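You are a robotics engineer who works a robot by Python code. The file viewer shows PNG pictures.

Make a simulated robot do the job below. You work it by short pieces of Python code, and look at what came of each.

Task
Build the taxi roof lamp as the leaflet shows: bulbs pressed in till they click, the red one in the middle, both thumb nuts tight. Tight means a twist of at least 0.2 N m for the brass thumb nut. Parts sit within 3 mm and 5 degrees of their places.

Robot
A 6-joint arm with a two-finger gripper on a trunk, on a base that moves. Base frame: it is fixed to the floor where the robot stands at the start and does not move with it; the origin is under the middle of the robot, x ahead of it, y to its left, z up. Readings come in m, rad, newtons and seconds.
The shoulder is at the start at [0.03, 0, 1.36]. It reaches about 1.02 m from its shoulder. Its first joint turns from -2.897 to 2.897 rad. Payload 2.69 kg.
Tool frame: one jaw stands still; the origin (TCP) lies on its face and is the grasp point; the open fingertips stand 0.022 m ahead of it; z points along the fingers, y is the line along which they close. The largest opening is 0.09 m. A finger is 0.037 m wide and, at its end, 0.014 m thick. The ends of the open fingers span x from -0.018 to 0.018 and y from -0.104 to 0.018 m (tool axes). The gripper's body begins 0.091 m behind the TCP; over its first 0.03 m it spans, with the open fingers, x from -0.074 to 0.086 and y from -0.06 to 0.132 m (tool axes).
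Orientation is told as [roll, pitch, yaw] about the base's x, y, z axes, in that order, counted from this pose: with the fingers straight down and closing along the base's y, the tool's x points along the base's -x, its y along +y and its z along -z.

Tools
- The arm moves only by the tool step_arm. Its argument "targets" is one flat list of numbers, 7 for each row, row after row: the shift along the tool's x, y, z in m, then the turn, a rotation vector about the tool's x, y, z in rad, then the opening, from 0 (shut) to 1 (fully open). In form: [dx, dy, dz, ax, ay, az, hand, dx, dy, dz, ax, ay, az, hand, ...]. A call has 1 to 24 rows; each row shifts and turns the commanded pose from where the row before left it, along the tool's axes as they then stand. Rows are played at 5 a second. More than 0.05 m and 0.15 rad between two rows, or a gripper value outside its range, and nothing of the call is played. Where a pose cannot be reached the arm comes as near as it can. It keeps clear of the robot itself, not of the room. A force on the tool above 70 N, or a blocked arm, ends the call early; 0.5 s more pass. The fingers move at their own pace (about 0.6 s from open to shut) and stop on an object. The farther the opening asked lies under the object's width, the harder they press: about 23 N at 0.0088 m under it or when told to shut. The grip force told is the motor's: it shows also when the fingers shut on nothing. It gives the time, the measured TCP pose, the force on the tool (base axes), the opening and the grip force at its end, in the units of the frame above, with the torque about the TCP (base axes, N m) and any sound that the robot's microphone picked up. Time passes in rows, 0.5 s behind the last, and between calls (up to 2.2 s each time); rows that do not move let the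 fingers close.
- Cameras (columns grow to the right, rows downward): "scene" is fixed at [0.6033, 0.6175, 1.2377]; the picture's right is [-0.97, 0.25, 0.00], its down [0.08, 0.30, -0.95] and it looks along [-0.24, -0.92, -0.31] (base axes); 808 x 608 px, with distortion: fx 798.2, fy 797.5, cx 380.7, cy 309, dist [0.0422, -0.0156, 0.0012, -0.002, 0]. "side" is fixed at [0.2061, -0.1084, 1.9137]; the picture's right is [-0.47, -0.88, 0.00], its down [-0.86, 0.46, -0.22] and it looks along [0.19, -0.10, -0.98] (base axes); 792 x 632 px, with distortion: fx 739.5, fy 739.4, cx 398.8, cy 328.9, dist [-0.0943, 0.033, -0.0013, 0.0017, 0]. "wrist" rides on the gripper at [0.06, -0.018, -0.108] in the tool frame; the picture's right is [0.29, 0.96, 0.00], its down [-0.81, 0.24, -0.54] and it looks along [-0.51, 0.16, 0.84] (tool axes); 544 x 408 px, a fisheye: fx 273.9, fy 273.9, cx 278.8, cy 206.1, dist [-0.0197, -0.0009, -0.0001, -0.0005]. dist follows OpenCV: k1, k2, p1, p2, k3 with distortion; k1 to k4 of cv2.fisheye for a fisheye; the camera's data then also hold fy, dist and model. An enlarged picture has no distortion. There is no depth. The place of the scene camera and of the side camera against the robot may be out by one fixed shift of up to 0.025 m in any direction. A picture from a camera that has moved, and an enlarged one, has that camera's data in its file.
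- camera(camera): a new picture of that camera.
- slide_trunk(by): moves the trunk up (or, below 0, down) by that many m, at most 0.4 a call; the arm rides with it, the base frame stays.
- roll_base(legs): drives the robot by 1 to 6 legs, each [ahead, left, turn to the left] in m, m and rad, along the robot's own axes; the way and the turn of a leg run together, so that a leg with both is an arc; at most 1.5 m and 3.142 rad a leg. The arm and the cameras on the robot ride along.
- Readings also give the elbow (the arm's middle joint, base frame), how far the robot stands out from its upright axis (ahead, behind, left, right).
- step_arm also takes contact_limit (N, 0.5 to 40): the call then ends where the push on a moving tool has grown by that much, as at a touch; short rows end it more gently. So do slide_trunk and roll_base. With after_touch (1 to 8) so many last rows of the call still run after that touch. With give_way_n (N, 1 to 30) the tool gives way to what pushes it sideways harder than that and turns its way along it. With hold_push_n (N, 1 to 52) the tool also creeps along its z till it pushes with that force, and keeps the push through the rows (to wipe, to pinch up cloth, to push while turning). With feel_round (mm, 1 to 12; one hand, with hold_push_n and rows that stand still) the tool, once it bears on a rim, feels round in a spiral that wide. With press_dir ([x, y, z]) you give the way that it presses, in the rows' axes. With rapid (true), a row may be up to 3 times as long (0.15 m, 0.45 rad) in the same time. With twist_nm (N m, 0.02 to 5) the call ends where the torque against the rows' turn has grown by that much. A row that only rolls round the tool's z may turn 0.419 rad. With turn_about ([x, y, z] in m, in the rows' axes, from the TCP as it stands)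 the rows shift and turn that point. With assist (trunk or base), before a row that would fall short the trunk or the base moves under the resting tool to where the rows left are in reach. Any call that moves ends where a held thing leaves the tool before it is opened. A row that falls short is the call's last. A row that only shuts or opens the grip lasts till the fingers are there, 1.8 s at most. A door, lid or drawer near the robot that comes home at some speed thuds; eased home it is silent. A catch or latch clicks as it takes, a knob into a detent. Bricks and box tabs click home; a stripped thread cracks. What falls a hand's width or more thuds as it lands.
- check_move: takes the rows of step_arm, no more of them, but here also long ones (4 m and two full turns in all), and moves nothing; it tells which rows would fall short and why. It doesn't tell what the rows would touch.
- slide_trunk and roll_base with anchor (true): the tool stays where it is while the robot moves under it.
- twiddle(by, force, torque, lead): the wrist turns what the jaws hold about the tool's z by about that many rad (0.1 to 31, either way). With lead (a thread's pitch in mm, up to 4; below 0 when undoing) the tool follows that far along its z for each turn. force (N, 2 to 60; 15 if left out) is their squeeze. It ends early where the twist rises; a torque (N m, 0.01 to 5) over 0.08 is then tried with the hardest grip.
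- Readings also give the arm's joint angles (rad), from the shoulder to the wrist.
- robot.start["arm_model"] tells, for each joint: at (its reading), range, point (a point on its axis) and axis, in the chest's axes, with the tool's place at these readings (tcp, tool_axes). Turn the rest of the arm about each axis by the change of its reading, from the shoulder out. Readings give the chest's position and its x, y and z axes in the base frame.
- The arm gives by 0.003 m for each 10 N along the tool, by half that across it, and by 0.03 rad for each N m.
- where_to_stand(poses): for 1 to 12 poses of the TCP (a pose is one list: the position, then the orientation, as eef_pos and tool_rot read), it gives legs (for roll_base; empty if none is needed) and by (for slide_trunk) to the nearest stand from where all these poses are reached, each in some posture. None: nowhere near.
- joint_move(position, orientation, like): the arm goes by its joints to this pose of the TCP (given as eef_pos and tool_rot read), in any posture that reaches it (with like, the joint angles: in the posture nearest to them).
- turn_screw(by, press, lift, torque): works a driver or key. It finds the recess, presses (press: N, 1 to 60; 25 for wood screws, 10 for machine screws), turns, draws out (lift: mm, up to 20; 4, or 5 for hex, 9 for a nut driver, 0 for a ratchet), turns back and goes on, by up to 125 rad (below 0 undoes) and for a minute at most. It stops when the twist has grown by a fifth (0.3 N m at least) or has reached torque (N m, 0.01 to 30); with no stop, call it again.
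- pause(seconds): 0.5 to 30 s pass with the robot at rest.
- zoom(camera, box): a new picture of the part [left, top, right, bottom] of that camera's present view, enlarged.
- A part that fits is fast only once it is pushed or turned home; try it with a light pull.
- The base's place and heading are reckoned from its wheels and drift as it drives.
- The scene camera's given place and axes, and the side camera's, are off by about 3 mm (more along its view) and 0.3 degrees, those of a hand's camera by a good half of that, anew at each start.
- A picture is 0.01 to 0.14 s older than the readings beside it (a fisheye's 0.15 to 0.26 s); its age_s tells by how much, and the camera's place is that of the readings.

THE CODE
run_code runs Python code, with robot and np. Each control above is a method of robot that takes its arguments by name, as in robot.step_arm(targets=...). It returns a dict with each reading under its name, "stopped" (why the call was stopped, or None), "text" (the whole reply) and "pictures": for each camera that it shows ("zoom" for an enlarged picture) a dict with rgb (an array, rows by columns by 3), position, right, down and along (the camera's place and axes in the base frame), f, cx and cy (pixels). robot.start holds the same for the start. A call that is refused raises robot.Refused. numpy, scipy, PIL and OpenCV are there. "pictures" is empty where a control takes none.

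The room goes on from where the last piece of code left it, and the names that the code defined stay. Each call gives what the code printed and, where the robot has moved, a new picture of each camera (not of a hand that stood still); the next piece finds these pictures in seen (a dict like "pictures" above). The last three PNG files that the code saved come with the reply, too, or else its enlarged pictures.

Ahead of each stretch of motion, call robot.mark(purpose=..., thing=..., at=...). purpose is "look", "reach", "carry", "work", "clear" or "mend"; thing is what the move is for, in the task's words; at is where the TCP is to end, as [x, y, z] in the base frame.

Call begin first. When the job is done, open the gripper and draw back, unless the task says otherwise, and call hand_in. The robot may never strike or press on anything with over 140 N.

Request:
begin()

```text
The code runs in /workdir/runs/start0.
clock: 0.0
eef_pos: [-0.0198, -0.4572, 1.1211]
tool_rot: [-0.001, -0.001, -0.002]
ft_force: [0.4, -0.2, -0.5]
torque: [0.01, -0.02, 0.0]
opening: 0.0897
grip_force: 0.1
joint angles: [1.679, 0.576, 0.0, 2.103, 0.0, 0.461, -1.679]
elbow: [0.0017, -0.2535, 1.6778]
trunk travel left (down, up): [-0.428, 0.112]
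robot x, y, heading: [0.002, 0.0012, 0.004]
stands out: [0.27, 0.27, 0.27, 0.564]
chest position: [0.0003, -0.0028, 1.3586]
chest axes: [[1.0, 0.0, -0.0001], [0.0, 1.0, 0.0026], [0.0001, -0.0026, 1.0]]
at 0 s; pictures: scene, wrist, side
```

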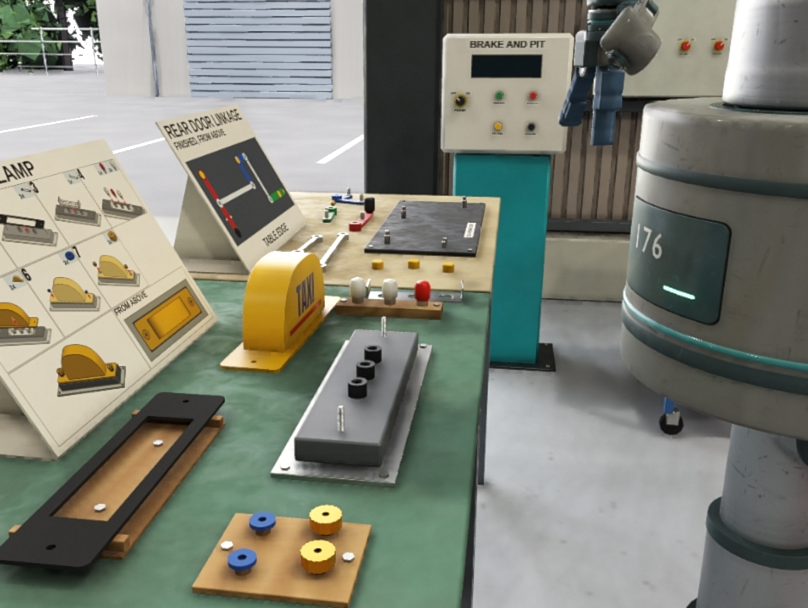

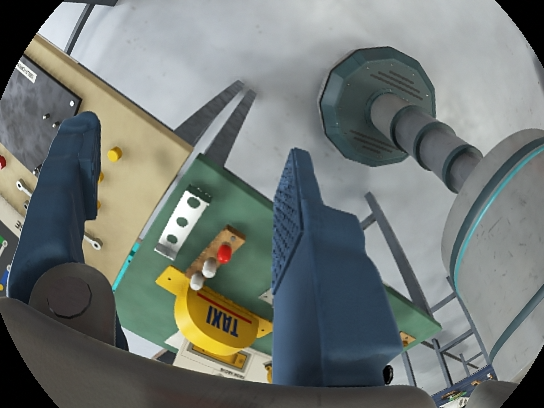

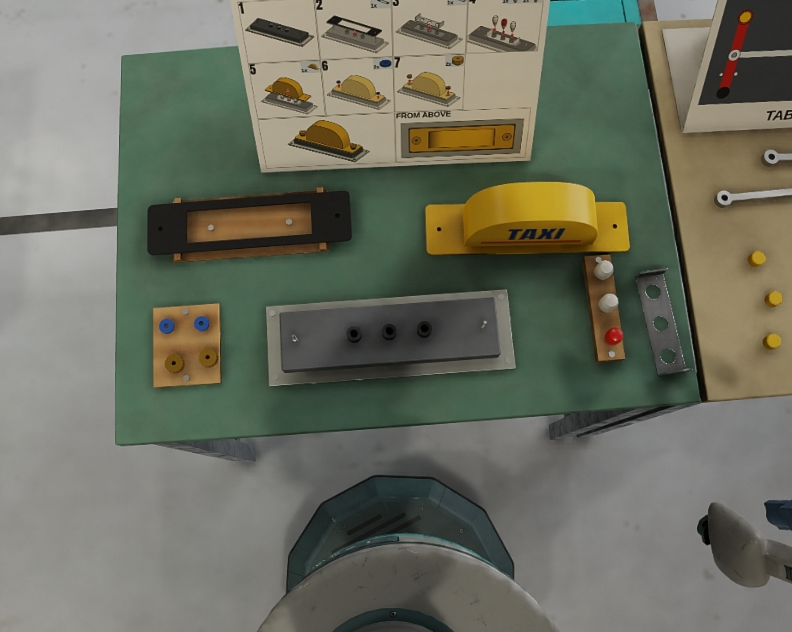

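```python
from PIL import Image
import cv2
print(robot.start.keys())
print(robot.start['arm_model'])
for k,v in robot.start['pictures'].items():
    print(k,{a:(b if a!='rgb' else b.shape) for a,b in v.items()})
r=robot.zoom(camera='side',box=[225,0,555,180]); z=r['pictures']['zoom']; print({a:(b if a!='rgb' else b.shape) for a,b in z.items()})
r=robot.zoom(camera='scene',box=[0,130,240,460])
```

```text
dict_keys(['stopped', 'text', 'clock', 'eef_pos', 'tool_rot', 'ft_force', 'torque', 'opening', 'grip_force', 'joint angles', 'elbow', 'trunk travel left (down, up)', 'robot x, y, heading', 'stands out', 'chest position', 'chest axes', 'pictures', 'arm_model'])
{'at': [1.67866, 0.57631, 0.0, 2.10312, 0.00017, 0.46042, -1.67901], 'range': [[-2.86234, 2.86234], [-1.46608, 2.05949], [0.0, 0.0], [0.03491, 2.56563], [-2.86234, 2.86234], [-2.00713, 2.00713], [-3.00197, 3.00197]], 'point': [[0.0299, 0.0031, -0.1725], [0.0298, 0.0035, 0.0007], [0.0227, -0.0622, 0.1029], [0.0024, -0.2484, 0.3199], [-0.0071, -0.3369, 0.2305], [-0.0193, -0.4503, 0.0029], [-0.0193, -0.4506, -0.0671]], 'axis': [[0.0001, -0.0026, -1.0], [0.9942, -0.1077, 0.0004], [0.0, 0.0, 0.0], [0.9942, -0.1077, 0.0004], [-0.0479, -0.4456, -0.894], [0.9942, -0.1078, 0.0005], [0.0, -0.0043, -1.0]], 'slides': [False, False, False, False, False, False, False], 'tcp': [-0.0193, -0.4514, -0.2351], 'tool_axes': [[-1.0, -0.0001, 0.0], [-0.0001, 1.0, -0.0043], [0.0, -0.0043, -1.0]]}
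scene {'position': array([0.6033, 0.6175, 1.2377]), 'right': array([-0.9682,  0.25  ,  0.    ]), 'down': array([ 0.0784,  0.3036, -0.9496]), 'along': array([-0.2374, -0.9194, -0.3136]), 'f': 798.2, 'cx': 380.7, 'cy': 309.0, 'fy': 797.5, 'dist': array([ 0.0422, -0.0156,  0.0012, -0.002 ,  0.    ]), 'model': 'radial', 'age_s': 0.028, 'rgb': (608, 808, 3)}
wrist {'position': array([-0.0788, -0.4755,  1.2278]), 'right': array([-2.883e-01,  9.576e-01,  7.000e-04]), 'down': array([0.8091, 0.2432, 0.535 ]), 'along': array([ 0.512 ,  0.1548, -0.8448]), 'f': 273.9, 'cx': 278.8, 'cy': 206.1, 'fy': 273.9, 'dist': array([-0.0197, -0.0009, -0.0001, -0.0005]), 'model': 'fisheye', 'age_s': 0.202, 'rgb': (408, 544, 3)}
side {'position': array([ 0.2061, -0.1084,  1.9137]), 'right': array([-0.4714, -0.8819,  0.    ]), 'down': array([-0.8609,  0.4601, -0.2172]), 'along': array([ 0.1915, -0.1024, -0.9761]), 'f': 739.5, 'cx': 398.8, 'cy': 328.9, 'fy': 739.4, 'dist': array([-0.0943,  0.033 , -0.0013,  0.0017,  0.    ]), 'model': 'radial', 'age_s': 0.034, 'rgb': (632, 792, 3)}
{'position': array([ 0.2061, -0.1084,  1.9137]), 'right': array([-0.4714, -0.8819,  0.    ]), 'down': array([-0.8609,  0.4601, -0.2172]), 'along': array([ 0.1915, -0.1024, -0.9761]), 'f': 1737.4, 'cx': 418.4, 'cy': 805.6, 'age_s': 0.034, 'rgb': (632, 792, 3)}
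at 0 s; pictures: 002_zoom.png, 003_zoom.png
```

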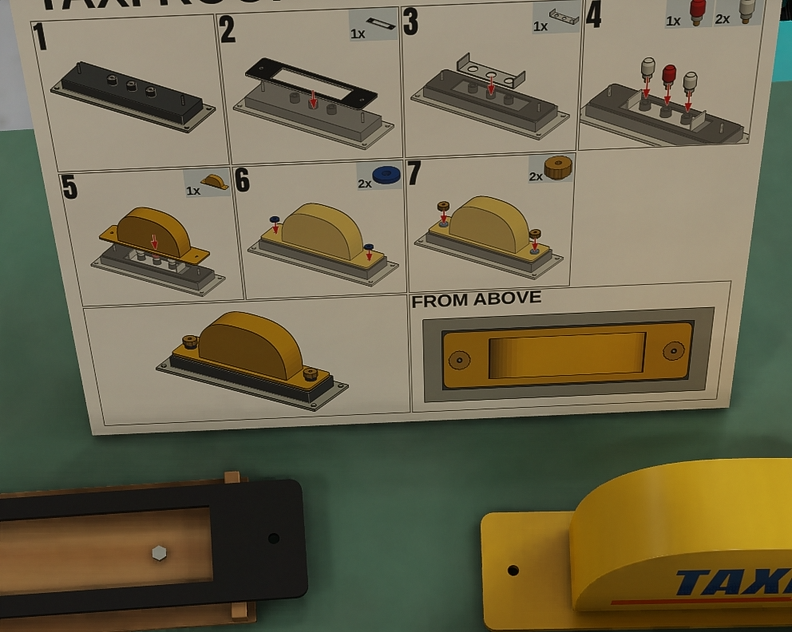

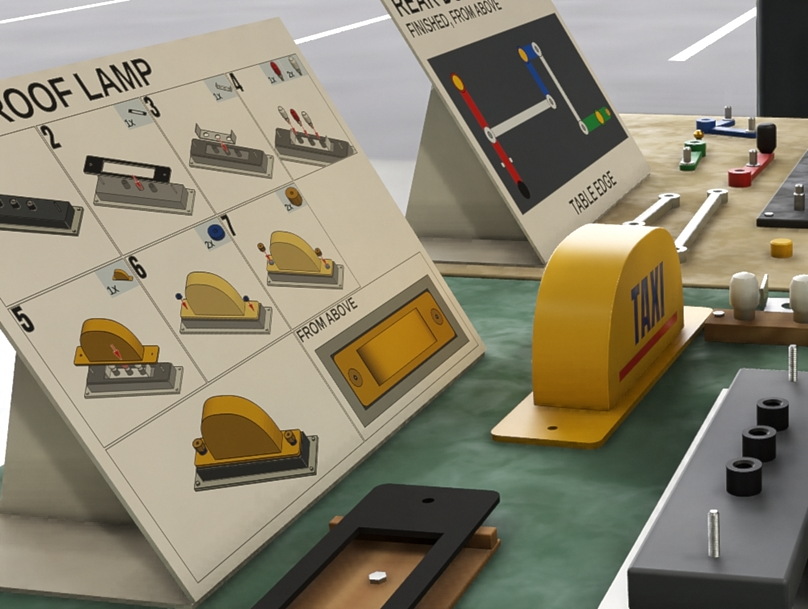

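```python
r=robot.zoom(camera='side',box=[310,0,410,75])
r=robot.zoom(camera='side',box=[390,0,490,70])
r=robot.zoom(camera='side',box=[455,0,555,70])
```

```text
at 0 s; pictures: 004_zoom.png, 005_zoom.png, 006_zoom.png
```

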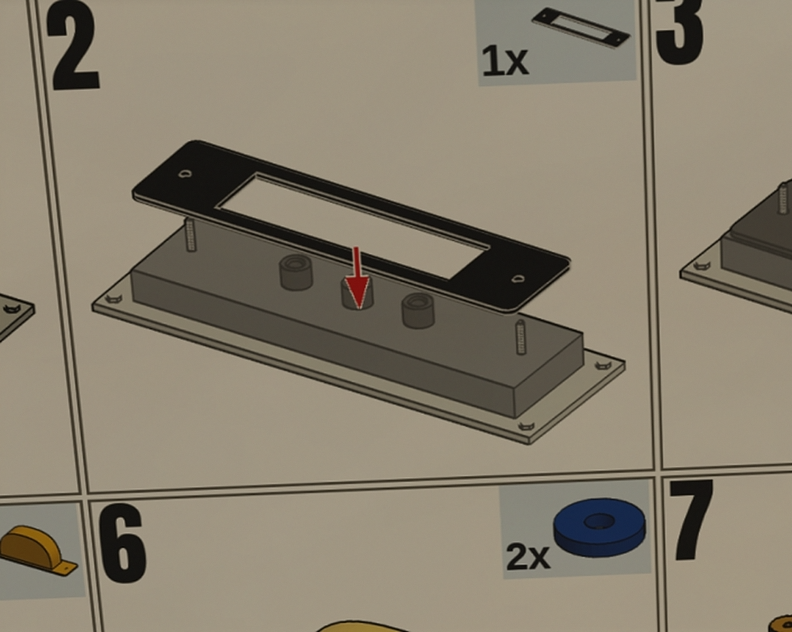

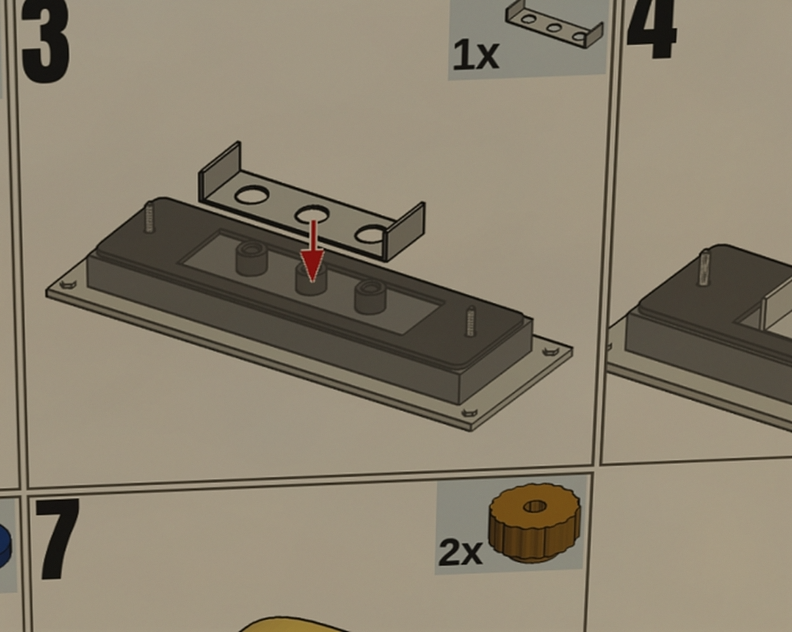

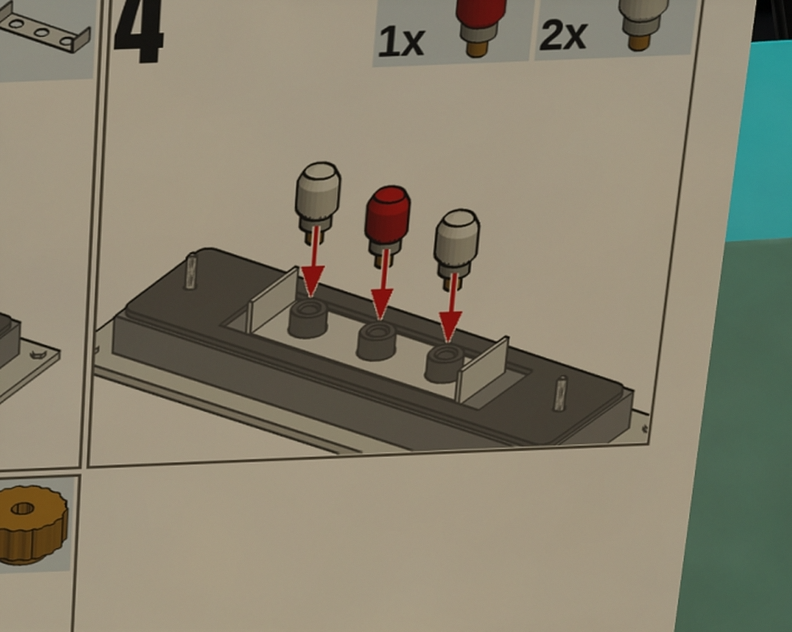

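```python
r=robot.zoom(camera='side',box=[245,50,395,120])
r=robot.zoom(camera='side',box=[385,45,535,165])
r=robot.zoom(camera='side',box=[270,100,390,175])
```

```text
at 0 s; pictures: 007_zoom.png, 008_zoom.png, 009_zoom.png
```

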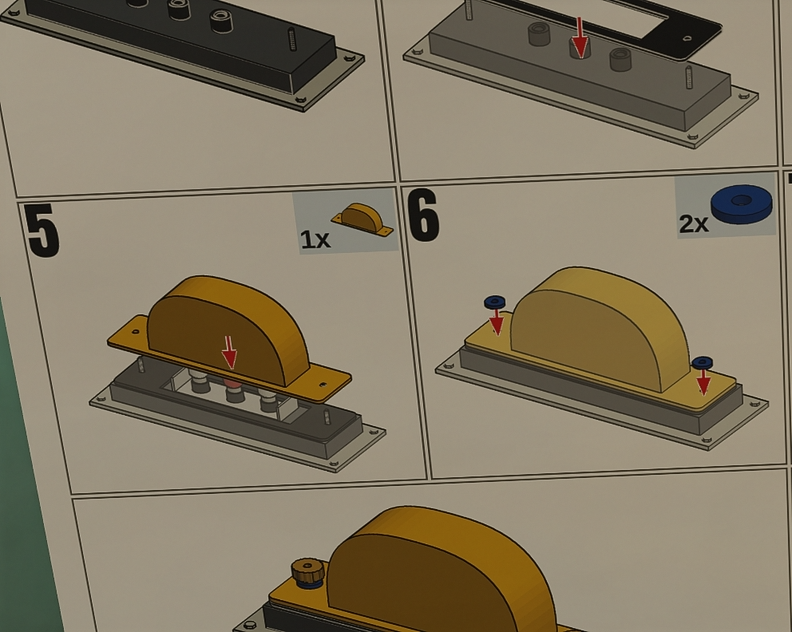

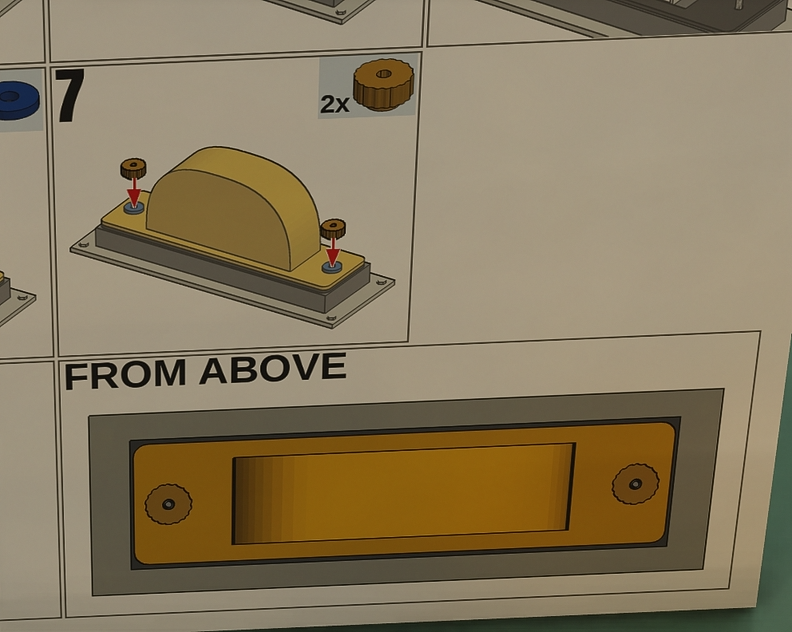

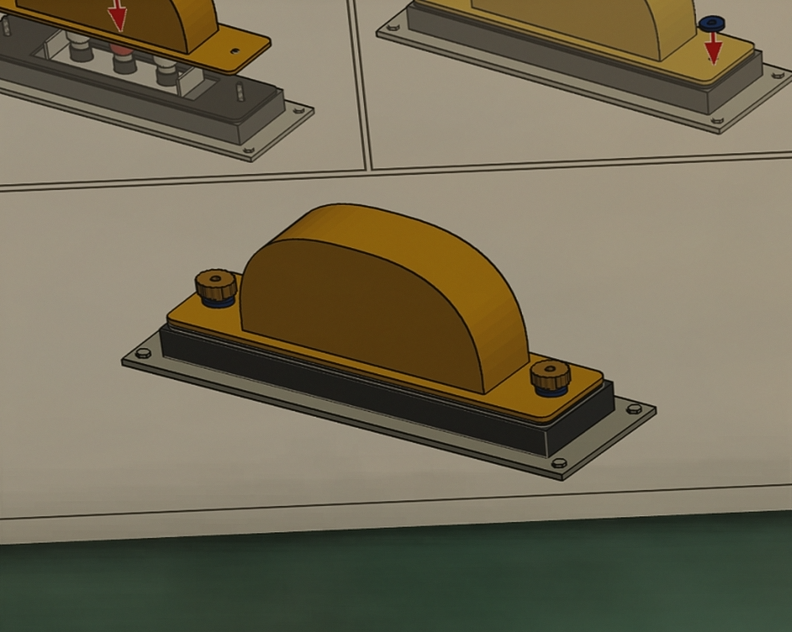

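```python
Z={}
def zm(name,cam,box):
    r=robot.zoom(camera=cam,box=[int(b) for b in box]); Z[name]=r['pictures']['zoom']; return Z[name]
zm('s_gasket','side',[135,145,365,315])
zm('s_base','side',[255,240,525,440])
zm('s_bulbs','side',[565,245,715,385])
```

```text
at 0 s; pictures: 010_zoom.png, 011_zoom.png, 012_zoom.png
```

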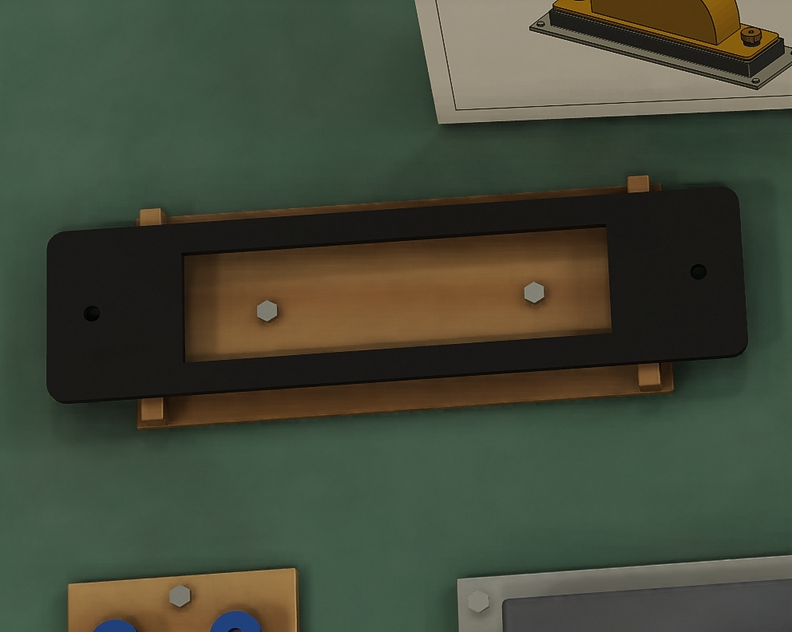

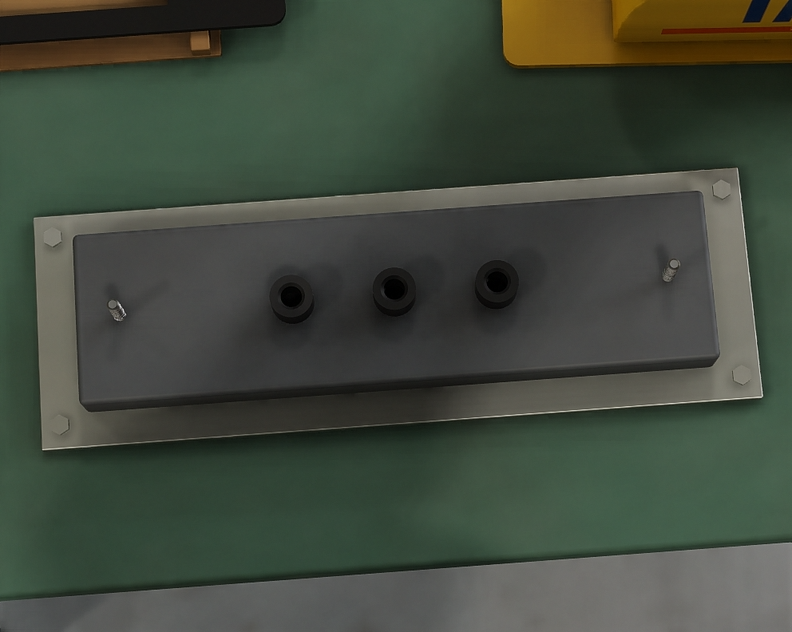

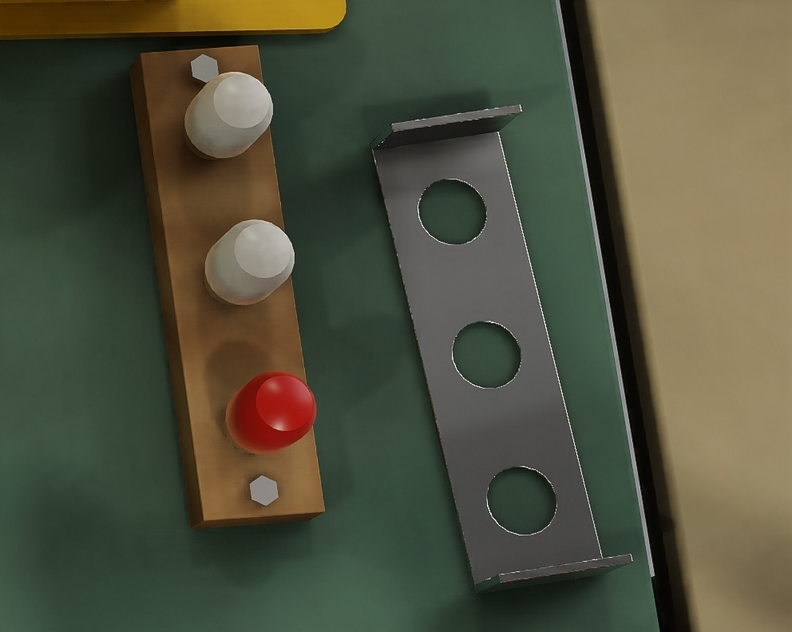

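```python
zm('c_gasket','scene',[0,380,250,590])
zm('c_base','scene',[250,305,470,495])
zm('c_bulbs','scene',[325,240,485,340])
```

```text
at 0 s; pictures: 013_zoom.png, 014_zoom.png, 015_zoom.png
```

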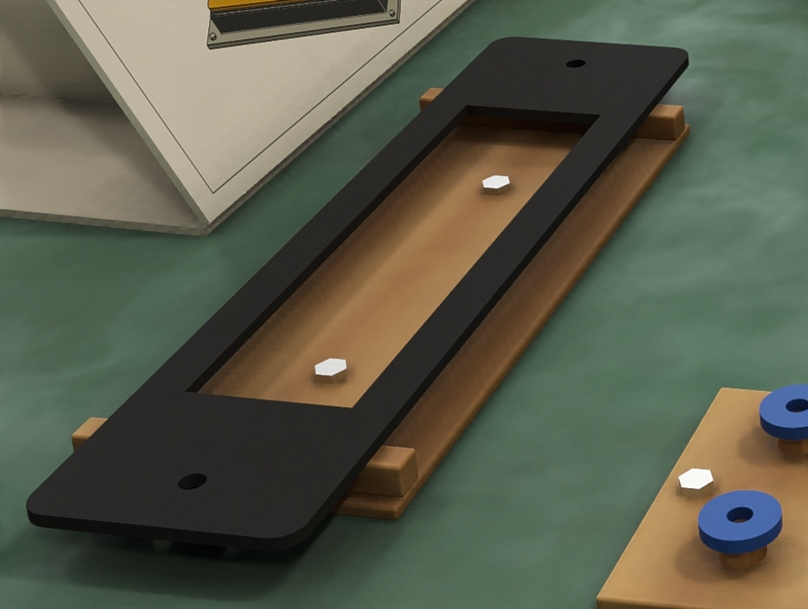

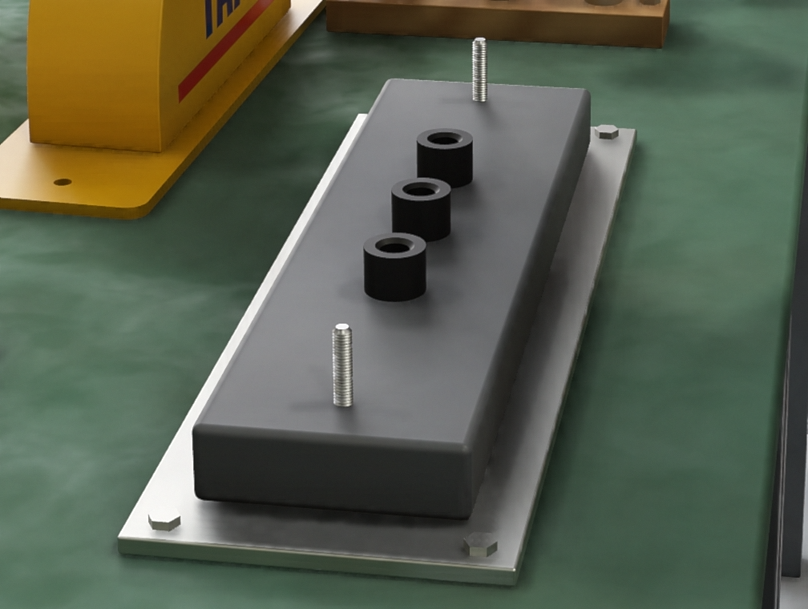

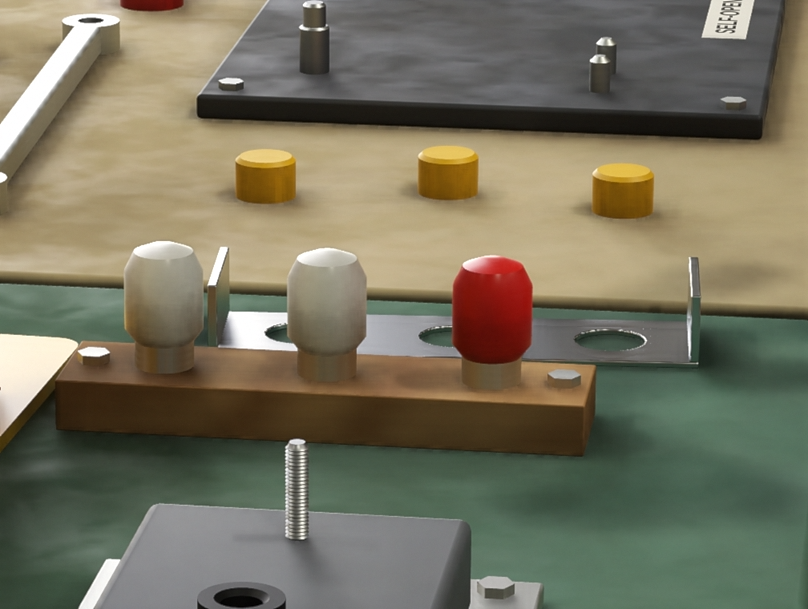

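```python
zm('c_nuts','scene',[205,490,365,605])
zm('s_nuts','side',[120,295,255,395])
zm('s_dome','side',[415,145,645,295])
```

```text
at 0 s; pictures: 016_zoom.png, 017_zoom.png, 018_zoom.png
```

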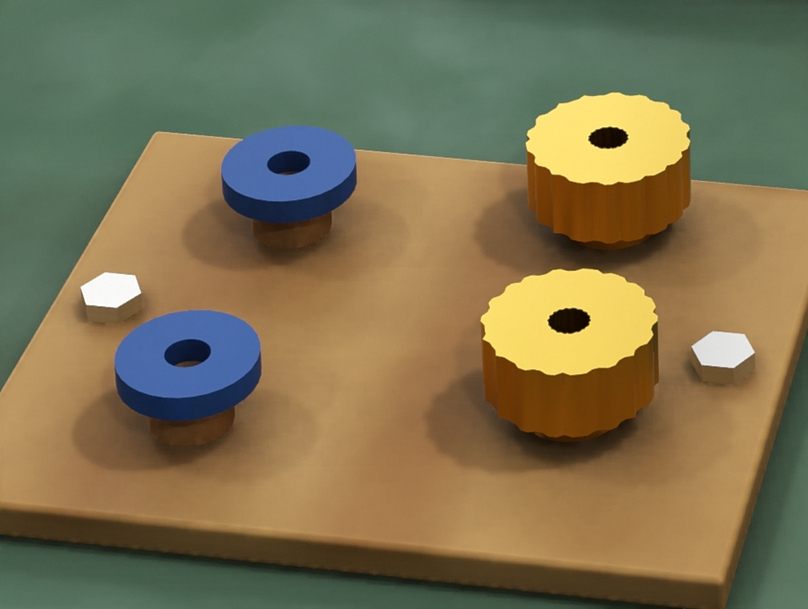

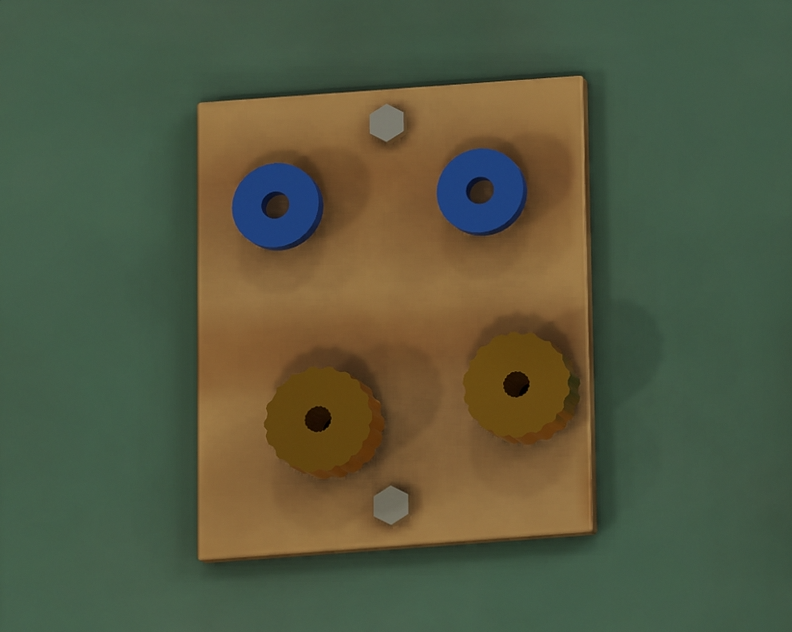

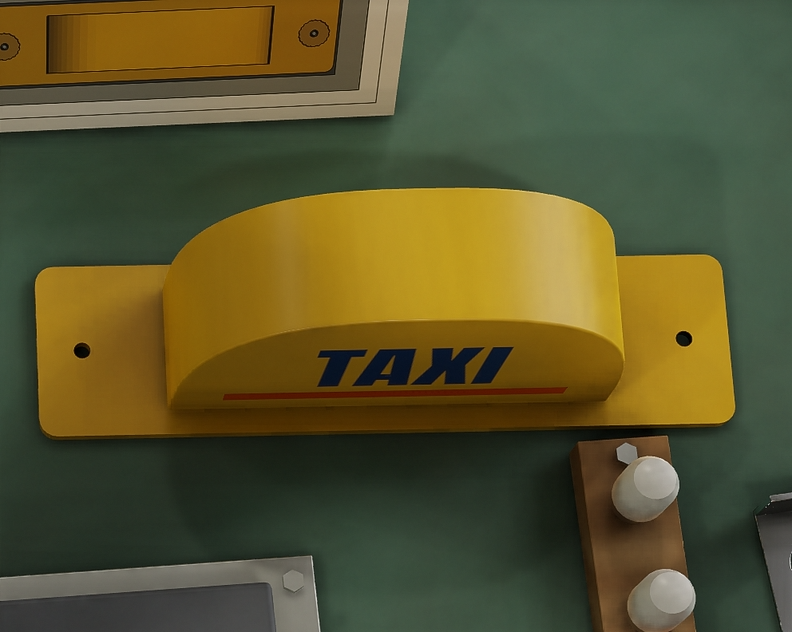

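```python
from scipy.spatial.transform import Rotation as Rot
from scipy.optimize import least_squares
np.set_printoptions(precision=4,suppress=True,linewidth=160)
def camR(p):
    R=np.array([p['right'],p['down'],p['along']],float).T
    U,_,Vt=np.linalg.svd(R); return U@Vt
def ncoord(p,u,v):
    if 'dist' in p and p.get('dist') is not None:
        K=np.array([[p['f'],0,p['cx']],[0,p.get('fy',p['f']),p['cy']],[0,0,1.]])
        pt=np.array([[[u,v]]],float)
        if p['model']=='fisheye': n=cv2.fisheye.undistortPoints(pt,K,np.array(p['dist'],float))
        else: n=cv2.undistortPoints(pt,K,np.array(p['dist'],float))
        d=np.array([n[0,0,0],n[0,0,1],1.])
    else: d=np.array([(u-p['cx'])/p['f'],(v-p['cy'])/p.get('fy',p['f']),1.])
    return d/np.linalg.norm(d)
def ray(p,u,v): return np.array(p['position'],float),camR(p)@ncoord(p,u,v)
def tri(rays):
    A=np.zeros((3,3));b=np.zeros(3)
    for o,d in rays:
        M=np.eye(3)-np.outer(d,d);A+=M;b+=M@o
    P=np.linalg.solve(A,b)
    return P,[np.linalg.norm(np.cross(P-o,d)) for o,d in rays]
def onz(r,z):
    o,d=r; return o+d*(z-o[2])/d[2]
pts={
'studL':[('s_base',113,304),('c_base',343,326)],
'studR':[('s_base',674.5,264),('c_base',479.5,39)],
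'sockL':[('s_base',291,294),('c_base',394.5,245)],
'sockM':[('s_base',394.5,286.5),('c_base',421,188)],
'sockR':[('s_base',497.5,279.5),('c_base',444.5,138)],
'gL':[('s_gasket',91.5,313.5),('c_gasket',192,481)],
'gR':[('s_gasket',698.5,271.5),('c_gasket',575.5,63.5)],
'gb1':[('s_gasket',266.5,311),('c_gasket',331,367)],
'gb2':[('s_gasket',534,292),('c_gasket',496,182)],
'w1':[('s_nuts',275,205),('c_nuts',187,353)],
'w2':[('s_nuts',480,190),('c_nuts',288.5,162.5)],
'n1':[('s_nuts',317.5,419),('c_nuts',569,320.5)],
'n2':[('s_nuts',516,384),('c_nuts',608,138)],
'bb1':[('s_bulbs',204,68),('c_bulbs',94,352)],
'bb2':[('s_bulbs',264,490),('c_bulbs',564,375)],
'dL':[('s_dome',82,350),('c_base',62.5,182)],
}
for k,v in pts.items():
    P,e=tri([ray(Z[n],u,w) for n,u,w in v]); print(k,P,np.array(e))
r=robot.zoom(camera='wrist',box=[140,170,290,320]); Z['w0']=r['pictures']['zoom']; print({a:(b if a!='rgb' else b.shape) for a,b in Z['w0'].items()})
zm('c_dome','scene',[205,240,365,380])
```

```text
studL [ 0.4642 -0.0787  0.9038] [0.0009 0.0009]
studR [ 0.3556 -0.3256  0.9046] [0.0003 0.0003]
sockL [ 0.4305 -0.1565  0.8942] [0.0009 0.0009]
sockM [ 0.4102 -0.2024  0.8946] [0.0007 0.0007]
sockR [ 0.3901 -0.2481  0.8944] [0.0005 0.0005]
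gL [0.7189 0.028  0.8632] [0.0015 0.0015]
gR [ 0.61   -0.2194  0.8636] [0.0006 0.0006]
gb1 [ 0.6884 -0.0405  0.8523] [0.0013 0.0013]
gb2 [ 0.6402 -0.1506  0.8523] [0.0009 0.0009]
w1 [0.576  0.0815 0.8637] [0.0013 0.0013]
w2 [0.5551 0.0336 0.8637] [0.0012 0.0012]
n1 [0.5192 0.094  0.868 ] [0.0012 0.0012]
n2 [0.5039 0.0462 0.8678] [0.0011 0.0011]
bb1 [ 0.3652 -0.5307  0.8664] [0.0005 0.0005]
bb2 [ 0.2338 -0.473   0.8665] [0.0005 0.0005]
dL [ 0.5229 -0.3472  0.8513] [0.0001 0.0001]
{'position': array([-0.0788, -0.4755,  1.2278]), 'right': array([-0.2883,  0.9576,  0.0007]), 'down': array([0.8091, 0.2432, 0.535 ]), 'along': array([ 0.512 ,  0.1548, -0.8448]), 'f': 843.7, 'cx': 507.1, 'cy': 125.3, 'age_s': 0.202, 'rgb': (544, 544, 3)}
at 0 s; pictures: 019_zoom.png, 020_zoom.png
```

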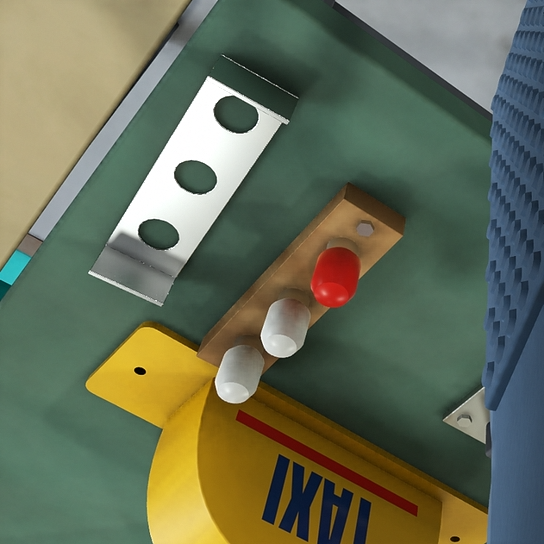

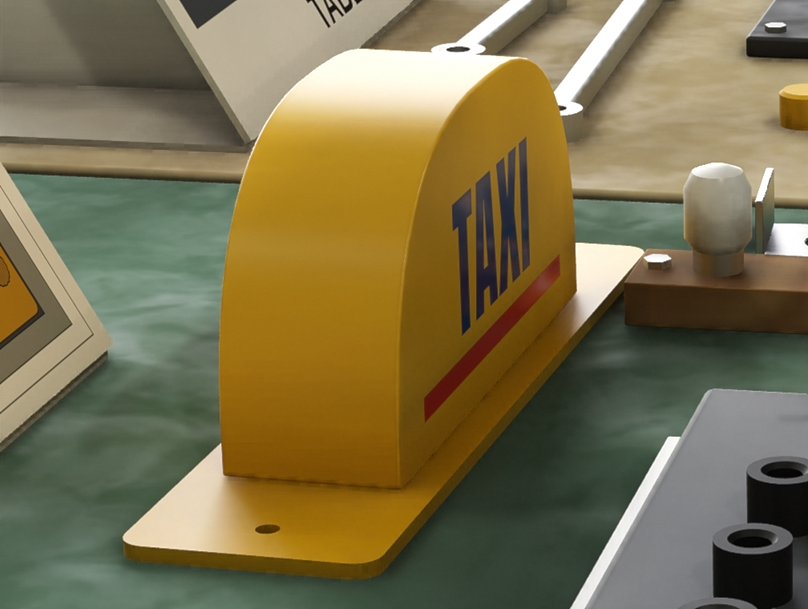

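```python
zm('c_grip','scene',[520,0,700,160])
zm('w0b','wrist',[0,60,150,210])
zm('w0c','wrist',[365,300,455,390])
```

```text
at 0 s; pictures: 021_zoom.png, 022_zoom.png, 023_zoom.png
```

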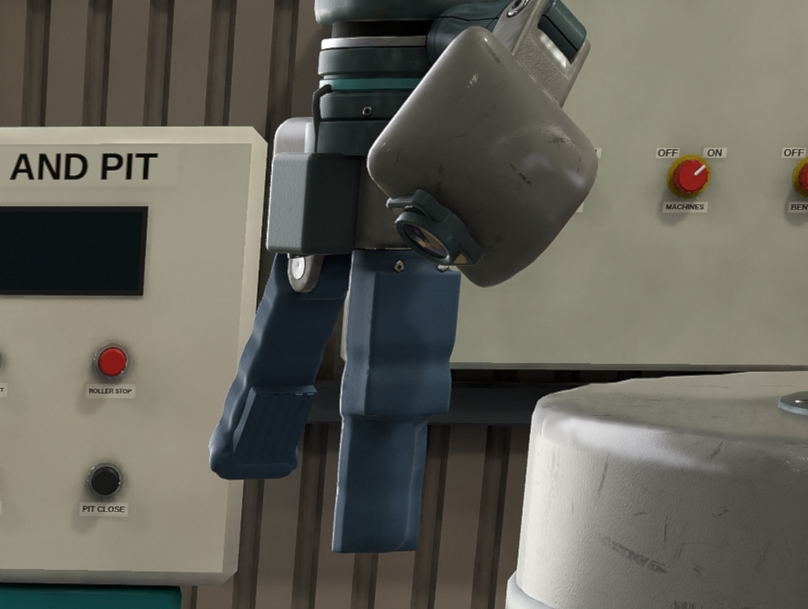

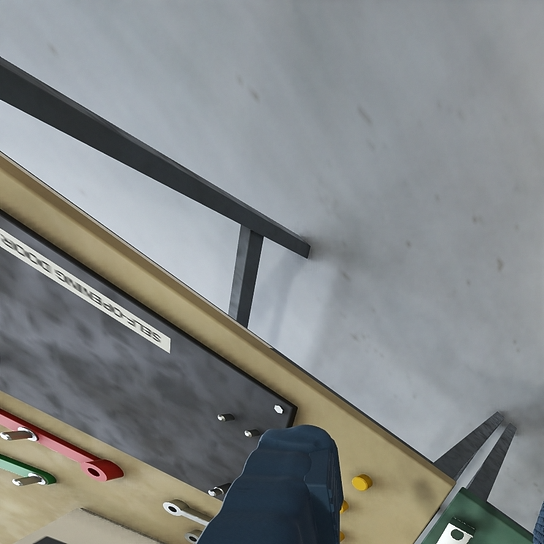

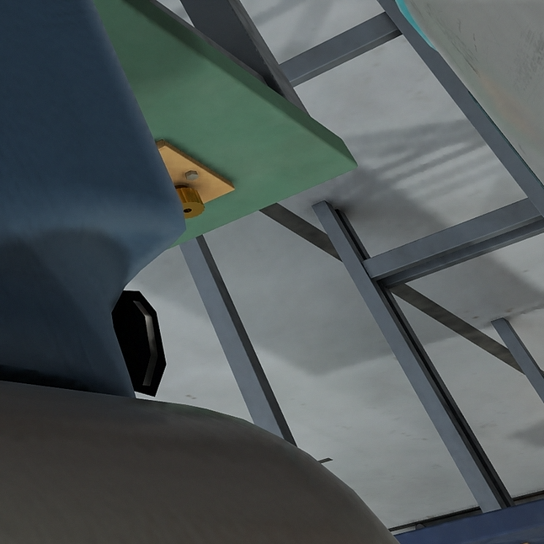

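```python
zm('w0d','wrist',[0,90,260,350])
zm('w0e','wrist',[220,130,400,310])
Image.fromarray(robot.start['pictures']['wrist']['rgb']).resize((1088,816),Image.LANCZOS).save('w.png')
```

```text
at 0 s; pictures: w.png
```

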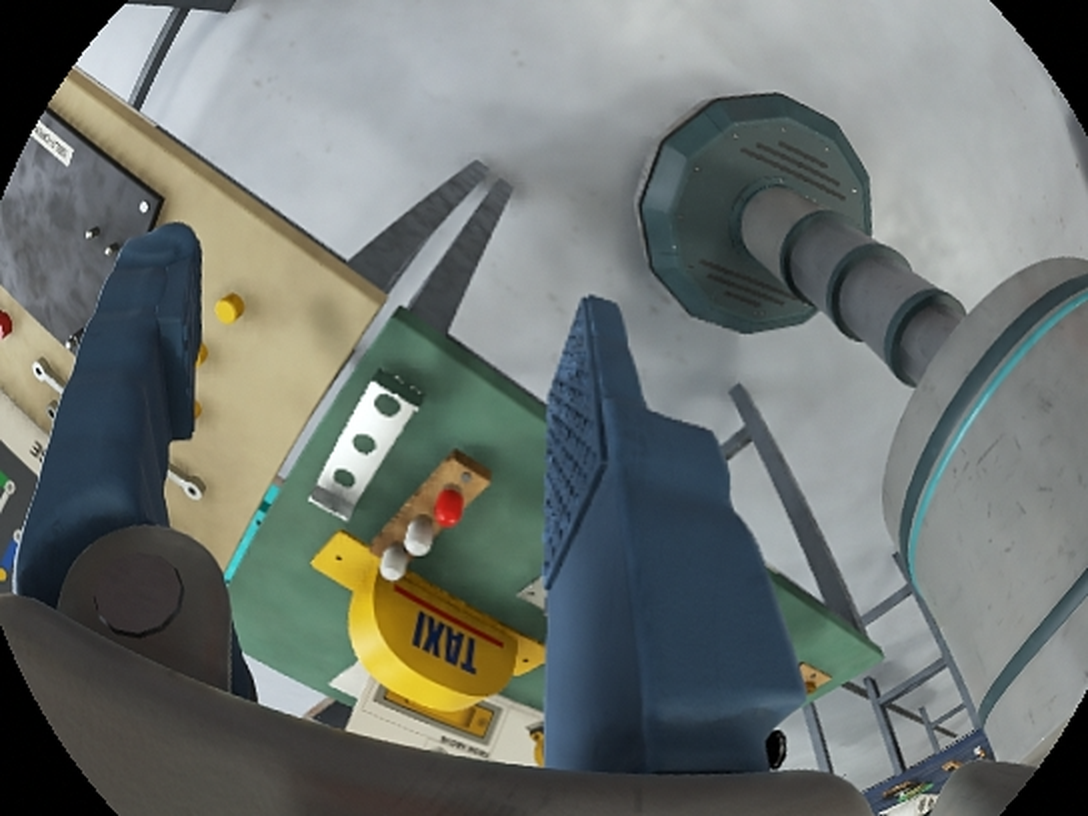

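```python
def show(name,scale=1,fn=None,gamma=1.0):
    a=Z[name]['rgb'] if isinstance(name,str) else name
    if gamma!=1: a=(255*(a/255.)**gamma).astype(np.uint8)
    im=Image.fromarray(a)
    if scale!=1: im=im.resize((int(im.width*scale),int(im.height*scale)),Image.LANCZOS)
    im.save(fn or f'v_{name}.png')
show('w0d',2,gamma=0.7); show('w0e',2,gamma=0.7)
zm('c_grip2','scene',[535,55,665,155]); show('c_grip2',1,gamma=0.6)
```

```text
at 0 s; pictures: v_w0d.png, v_w0e.png, v_c_grip2.png
```

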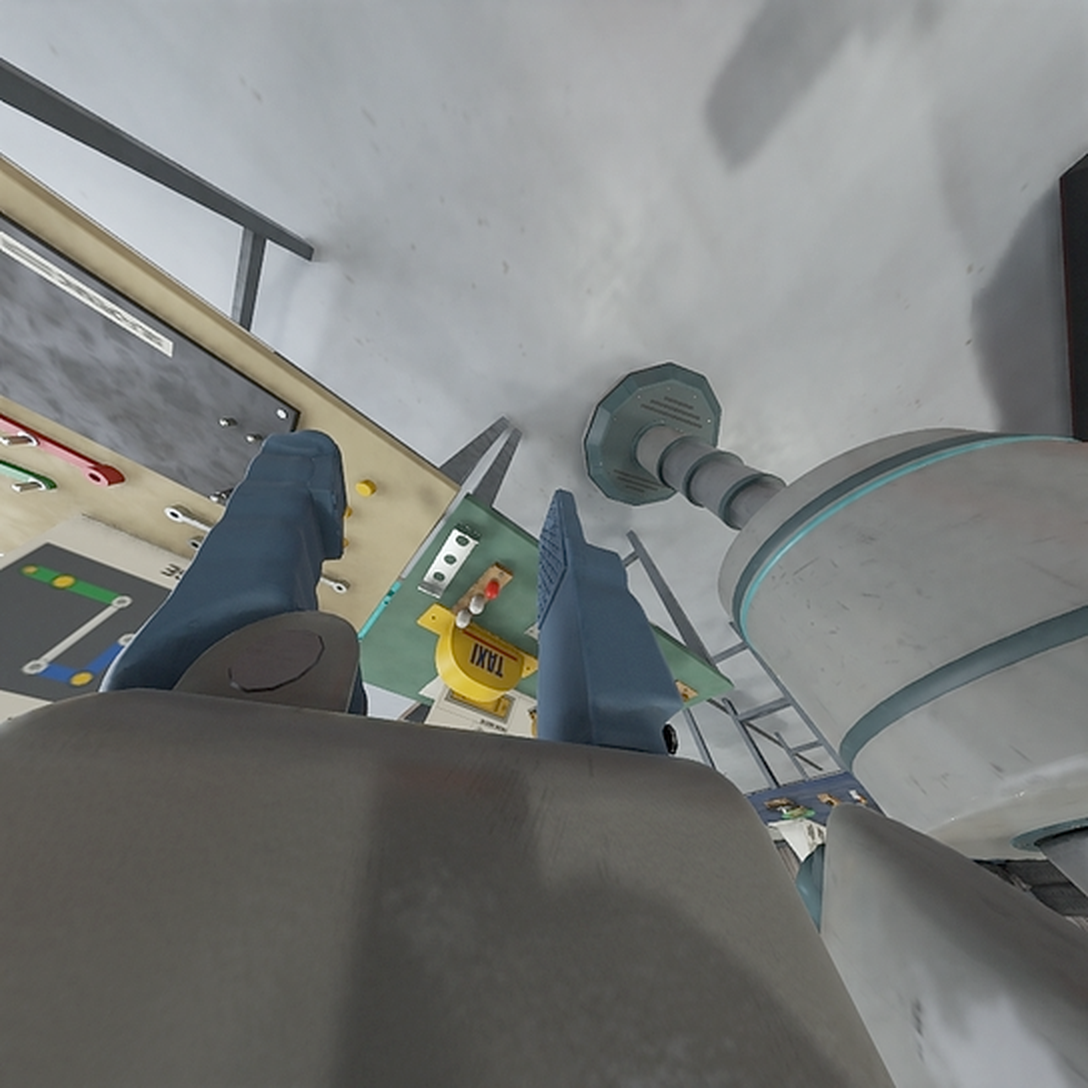

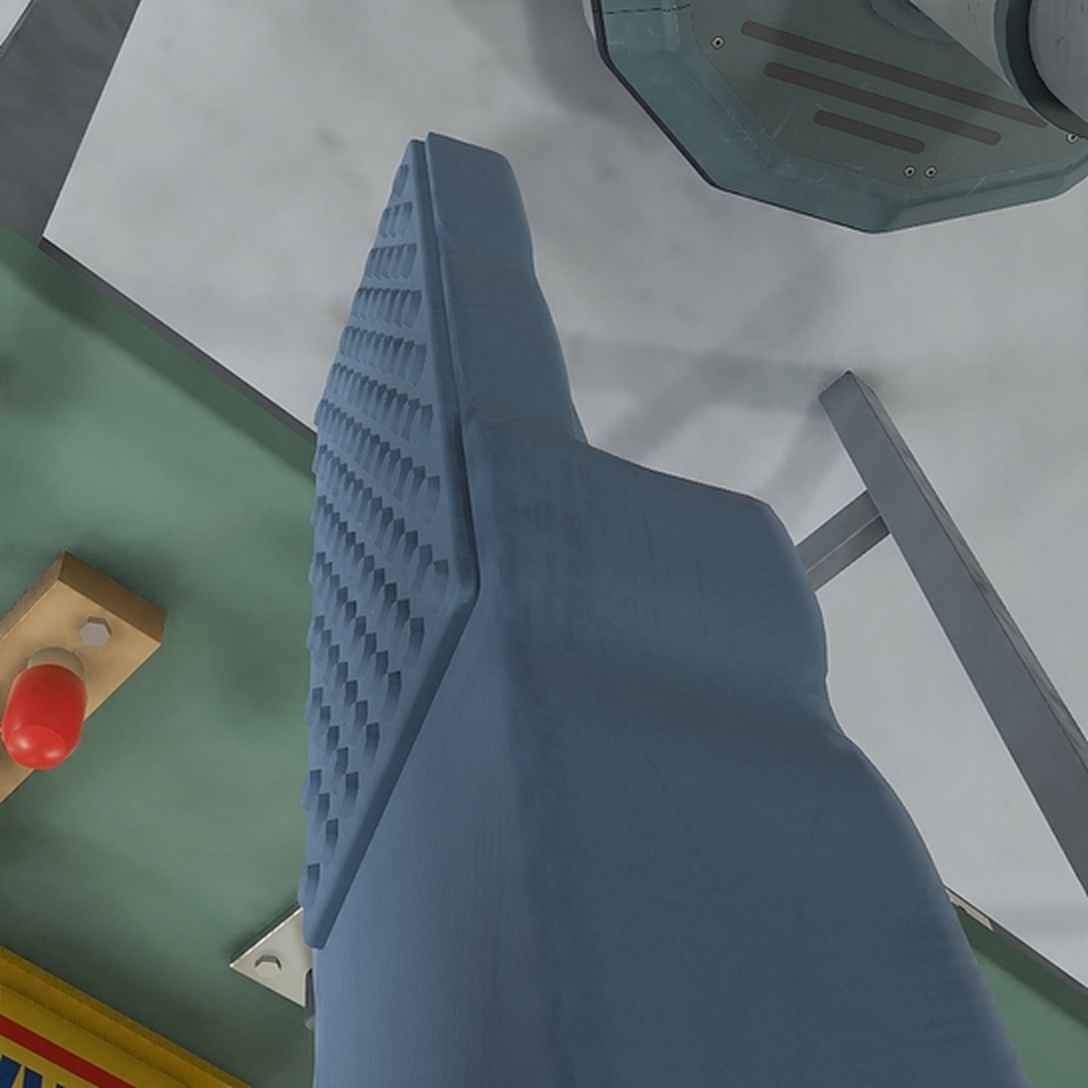

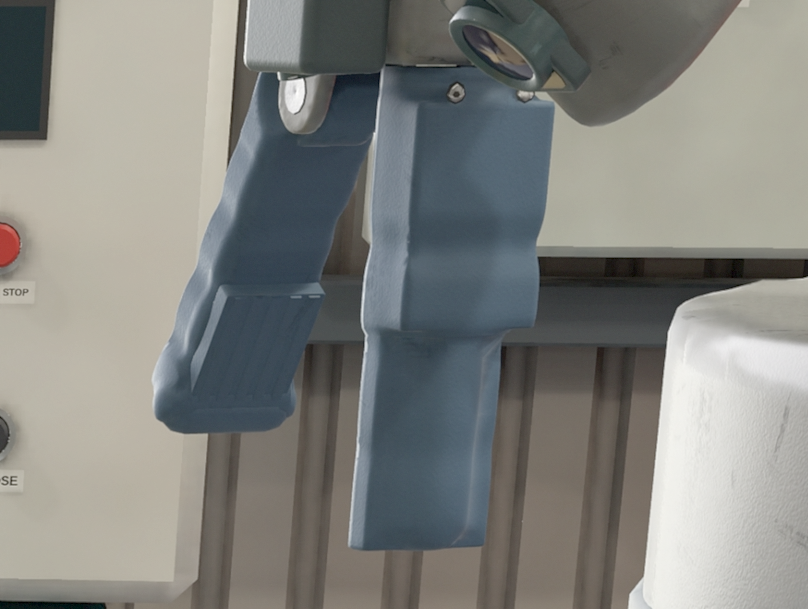

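```python
from PIL import ImageDraw
R0=np.diag([-1.,1,-1])
def Rtool(rpy): return Rot.from_euler('xyz',rpy).as_matrix()@R0
def rpy_of(R): return Rot.from_matrix(R@R0.T).as_euler('xyz')
st=robot.start
Tp=np.array(st['eef_pos']);TR=Rtool(st['tool_rot'])
w=st['pictures']['wrist']
print(st['eef_pos'],st['tool_rot'])
cam_t=TR.T@(w['position']-Tp); camR_t=TR.T@camR(w); print(cam_t,camR_t.T)
def proj(p,P):
    P=np.atleast_2d(P); X=(P-np.array(p['position']))@camR(p)
    if p.get('dist') is not None:
        K=np.array([[p['f'],0,p['cx']],[0,p.get('fy',p['f']),p['cy']],[0,0,1.]])
        if p['model']=='fisheye': uv,_=cv2.fisheye.projectPoints(X.reshape(-1,1,3),np.zeros(3),np.zeros(3),K,np.array(p['dist'],float))
        else: uv,_=cv2.projectPoints(X.reshape(-1,1,3),np.zeros(3),np.zeros(3),K,np.array(p['dist'],float))
        return uv.reshape(-1,2)
    return np.c_[p['f']*X[:,0]/X[:,2]+p['cx'],p.get('fy',p['f'])*X[:,1]/X[:,2]+p['cy']]
def rect(p,O,A,B,ar,br,res=0.0002,grid=0.01,fn='rect.png',gamma=0.7):
    a=np.arange(ar[0],ar[1],res);b=np.arange(br[0],br[1],res)
    aa,bb=np.meshgrid(a,b); P=O+aa.reshape(-1,1)*A+bb.reshape(-1,1)*B
    uv=proj(p,P).astype(np.float32)
    im=cv2.remap(p['rgb'],uv[:,0].reshape(aa.shape),uv[:,1].reshape(aa.shape),cv2.INTER_CUBIC)
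    raw=im
    im=Image.fromarray((255*(im/255.)**gamma).astype(np.uint8)); d=ImageDraw.Draw(im,'RGBA')
    if grid:
        for g in np.arange(np.ceil(ar[0]/grid)*grid,ar[1],grid):
            x=(g-ar[0])/res; d.line([(x,0),(x,len(b))],fill=(255,255,0,70)); d.text((x+2,2),f'{g*1000:.0f}',fill=(255,0,0,255))
        for g in np.arange(np.ceil(br[0]/grid)*grid,br[1],grid):
            y=(g-br[0])/res; d.line([(0,y),(len(a),y)],fill=(255,255,0,70)); d.text((2,y+2),f'{g*1000:.0f}',fill=(255,0,0,255))
    if fn: im.save(fn)
    return raw
_=rect(w,Tp+TR@[0.018,0,0],TR[:,1],TR[:,2],(-0.13,0.04),(-0.11,0.04),res=0.00017)
```

```text
[-0.0198, -0.4572, 1.1211] [-0.001, -0.001, -0.002]
[ 0.0589 -0.0185 -0.1067] [[ 0.2902  0.957  -0.002 ]
 [-0.8092  0.2443 -0.5344]
 [-0.5109  0.1567  0.8452]]
at 0 s; pictures: rect.png
```

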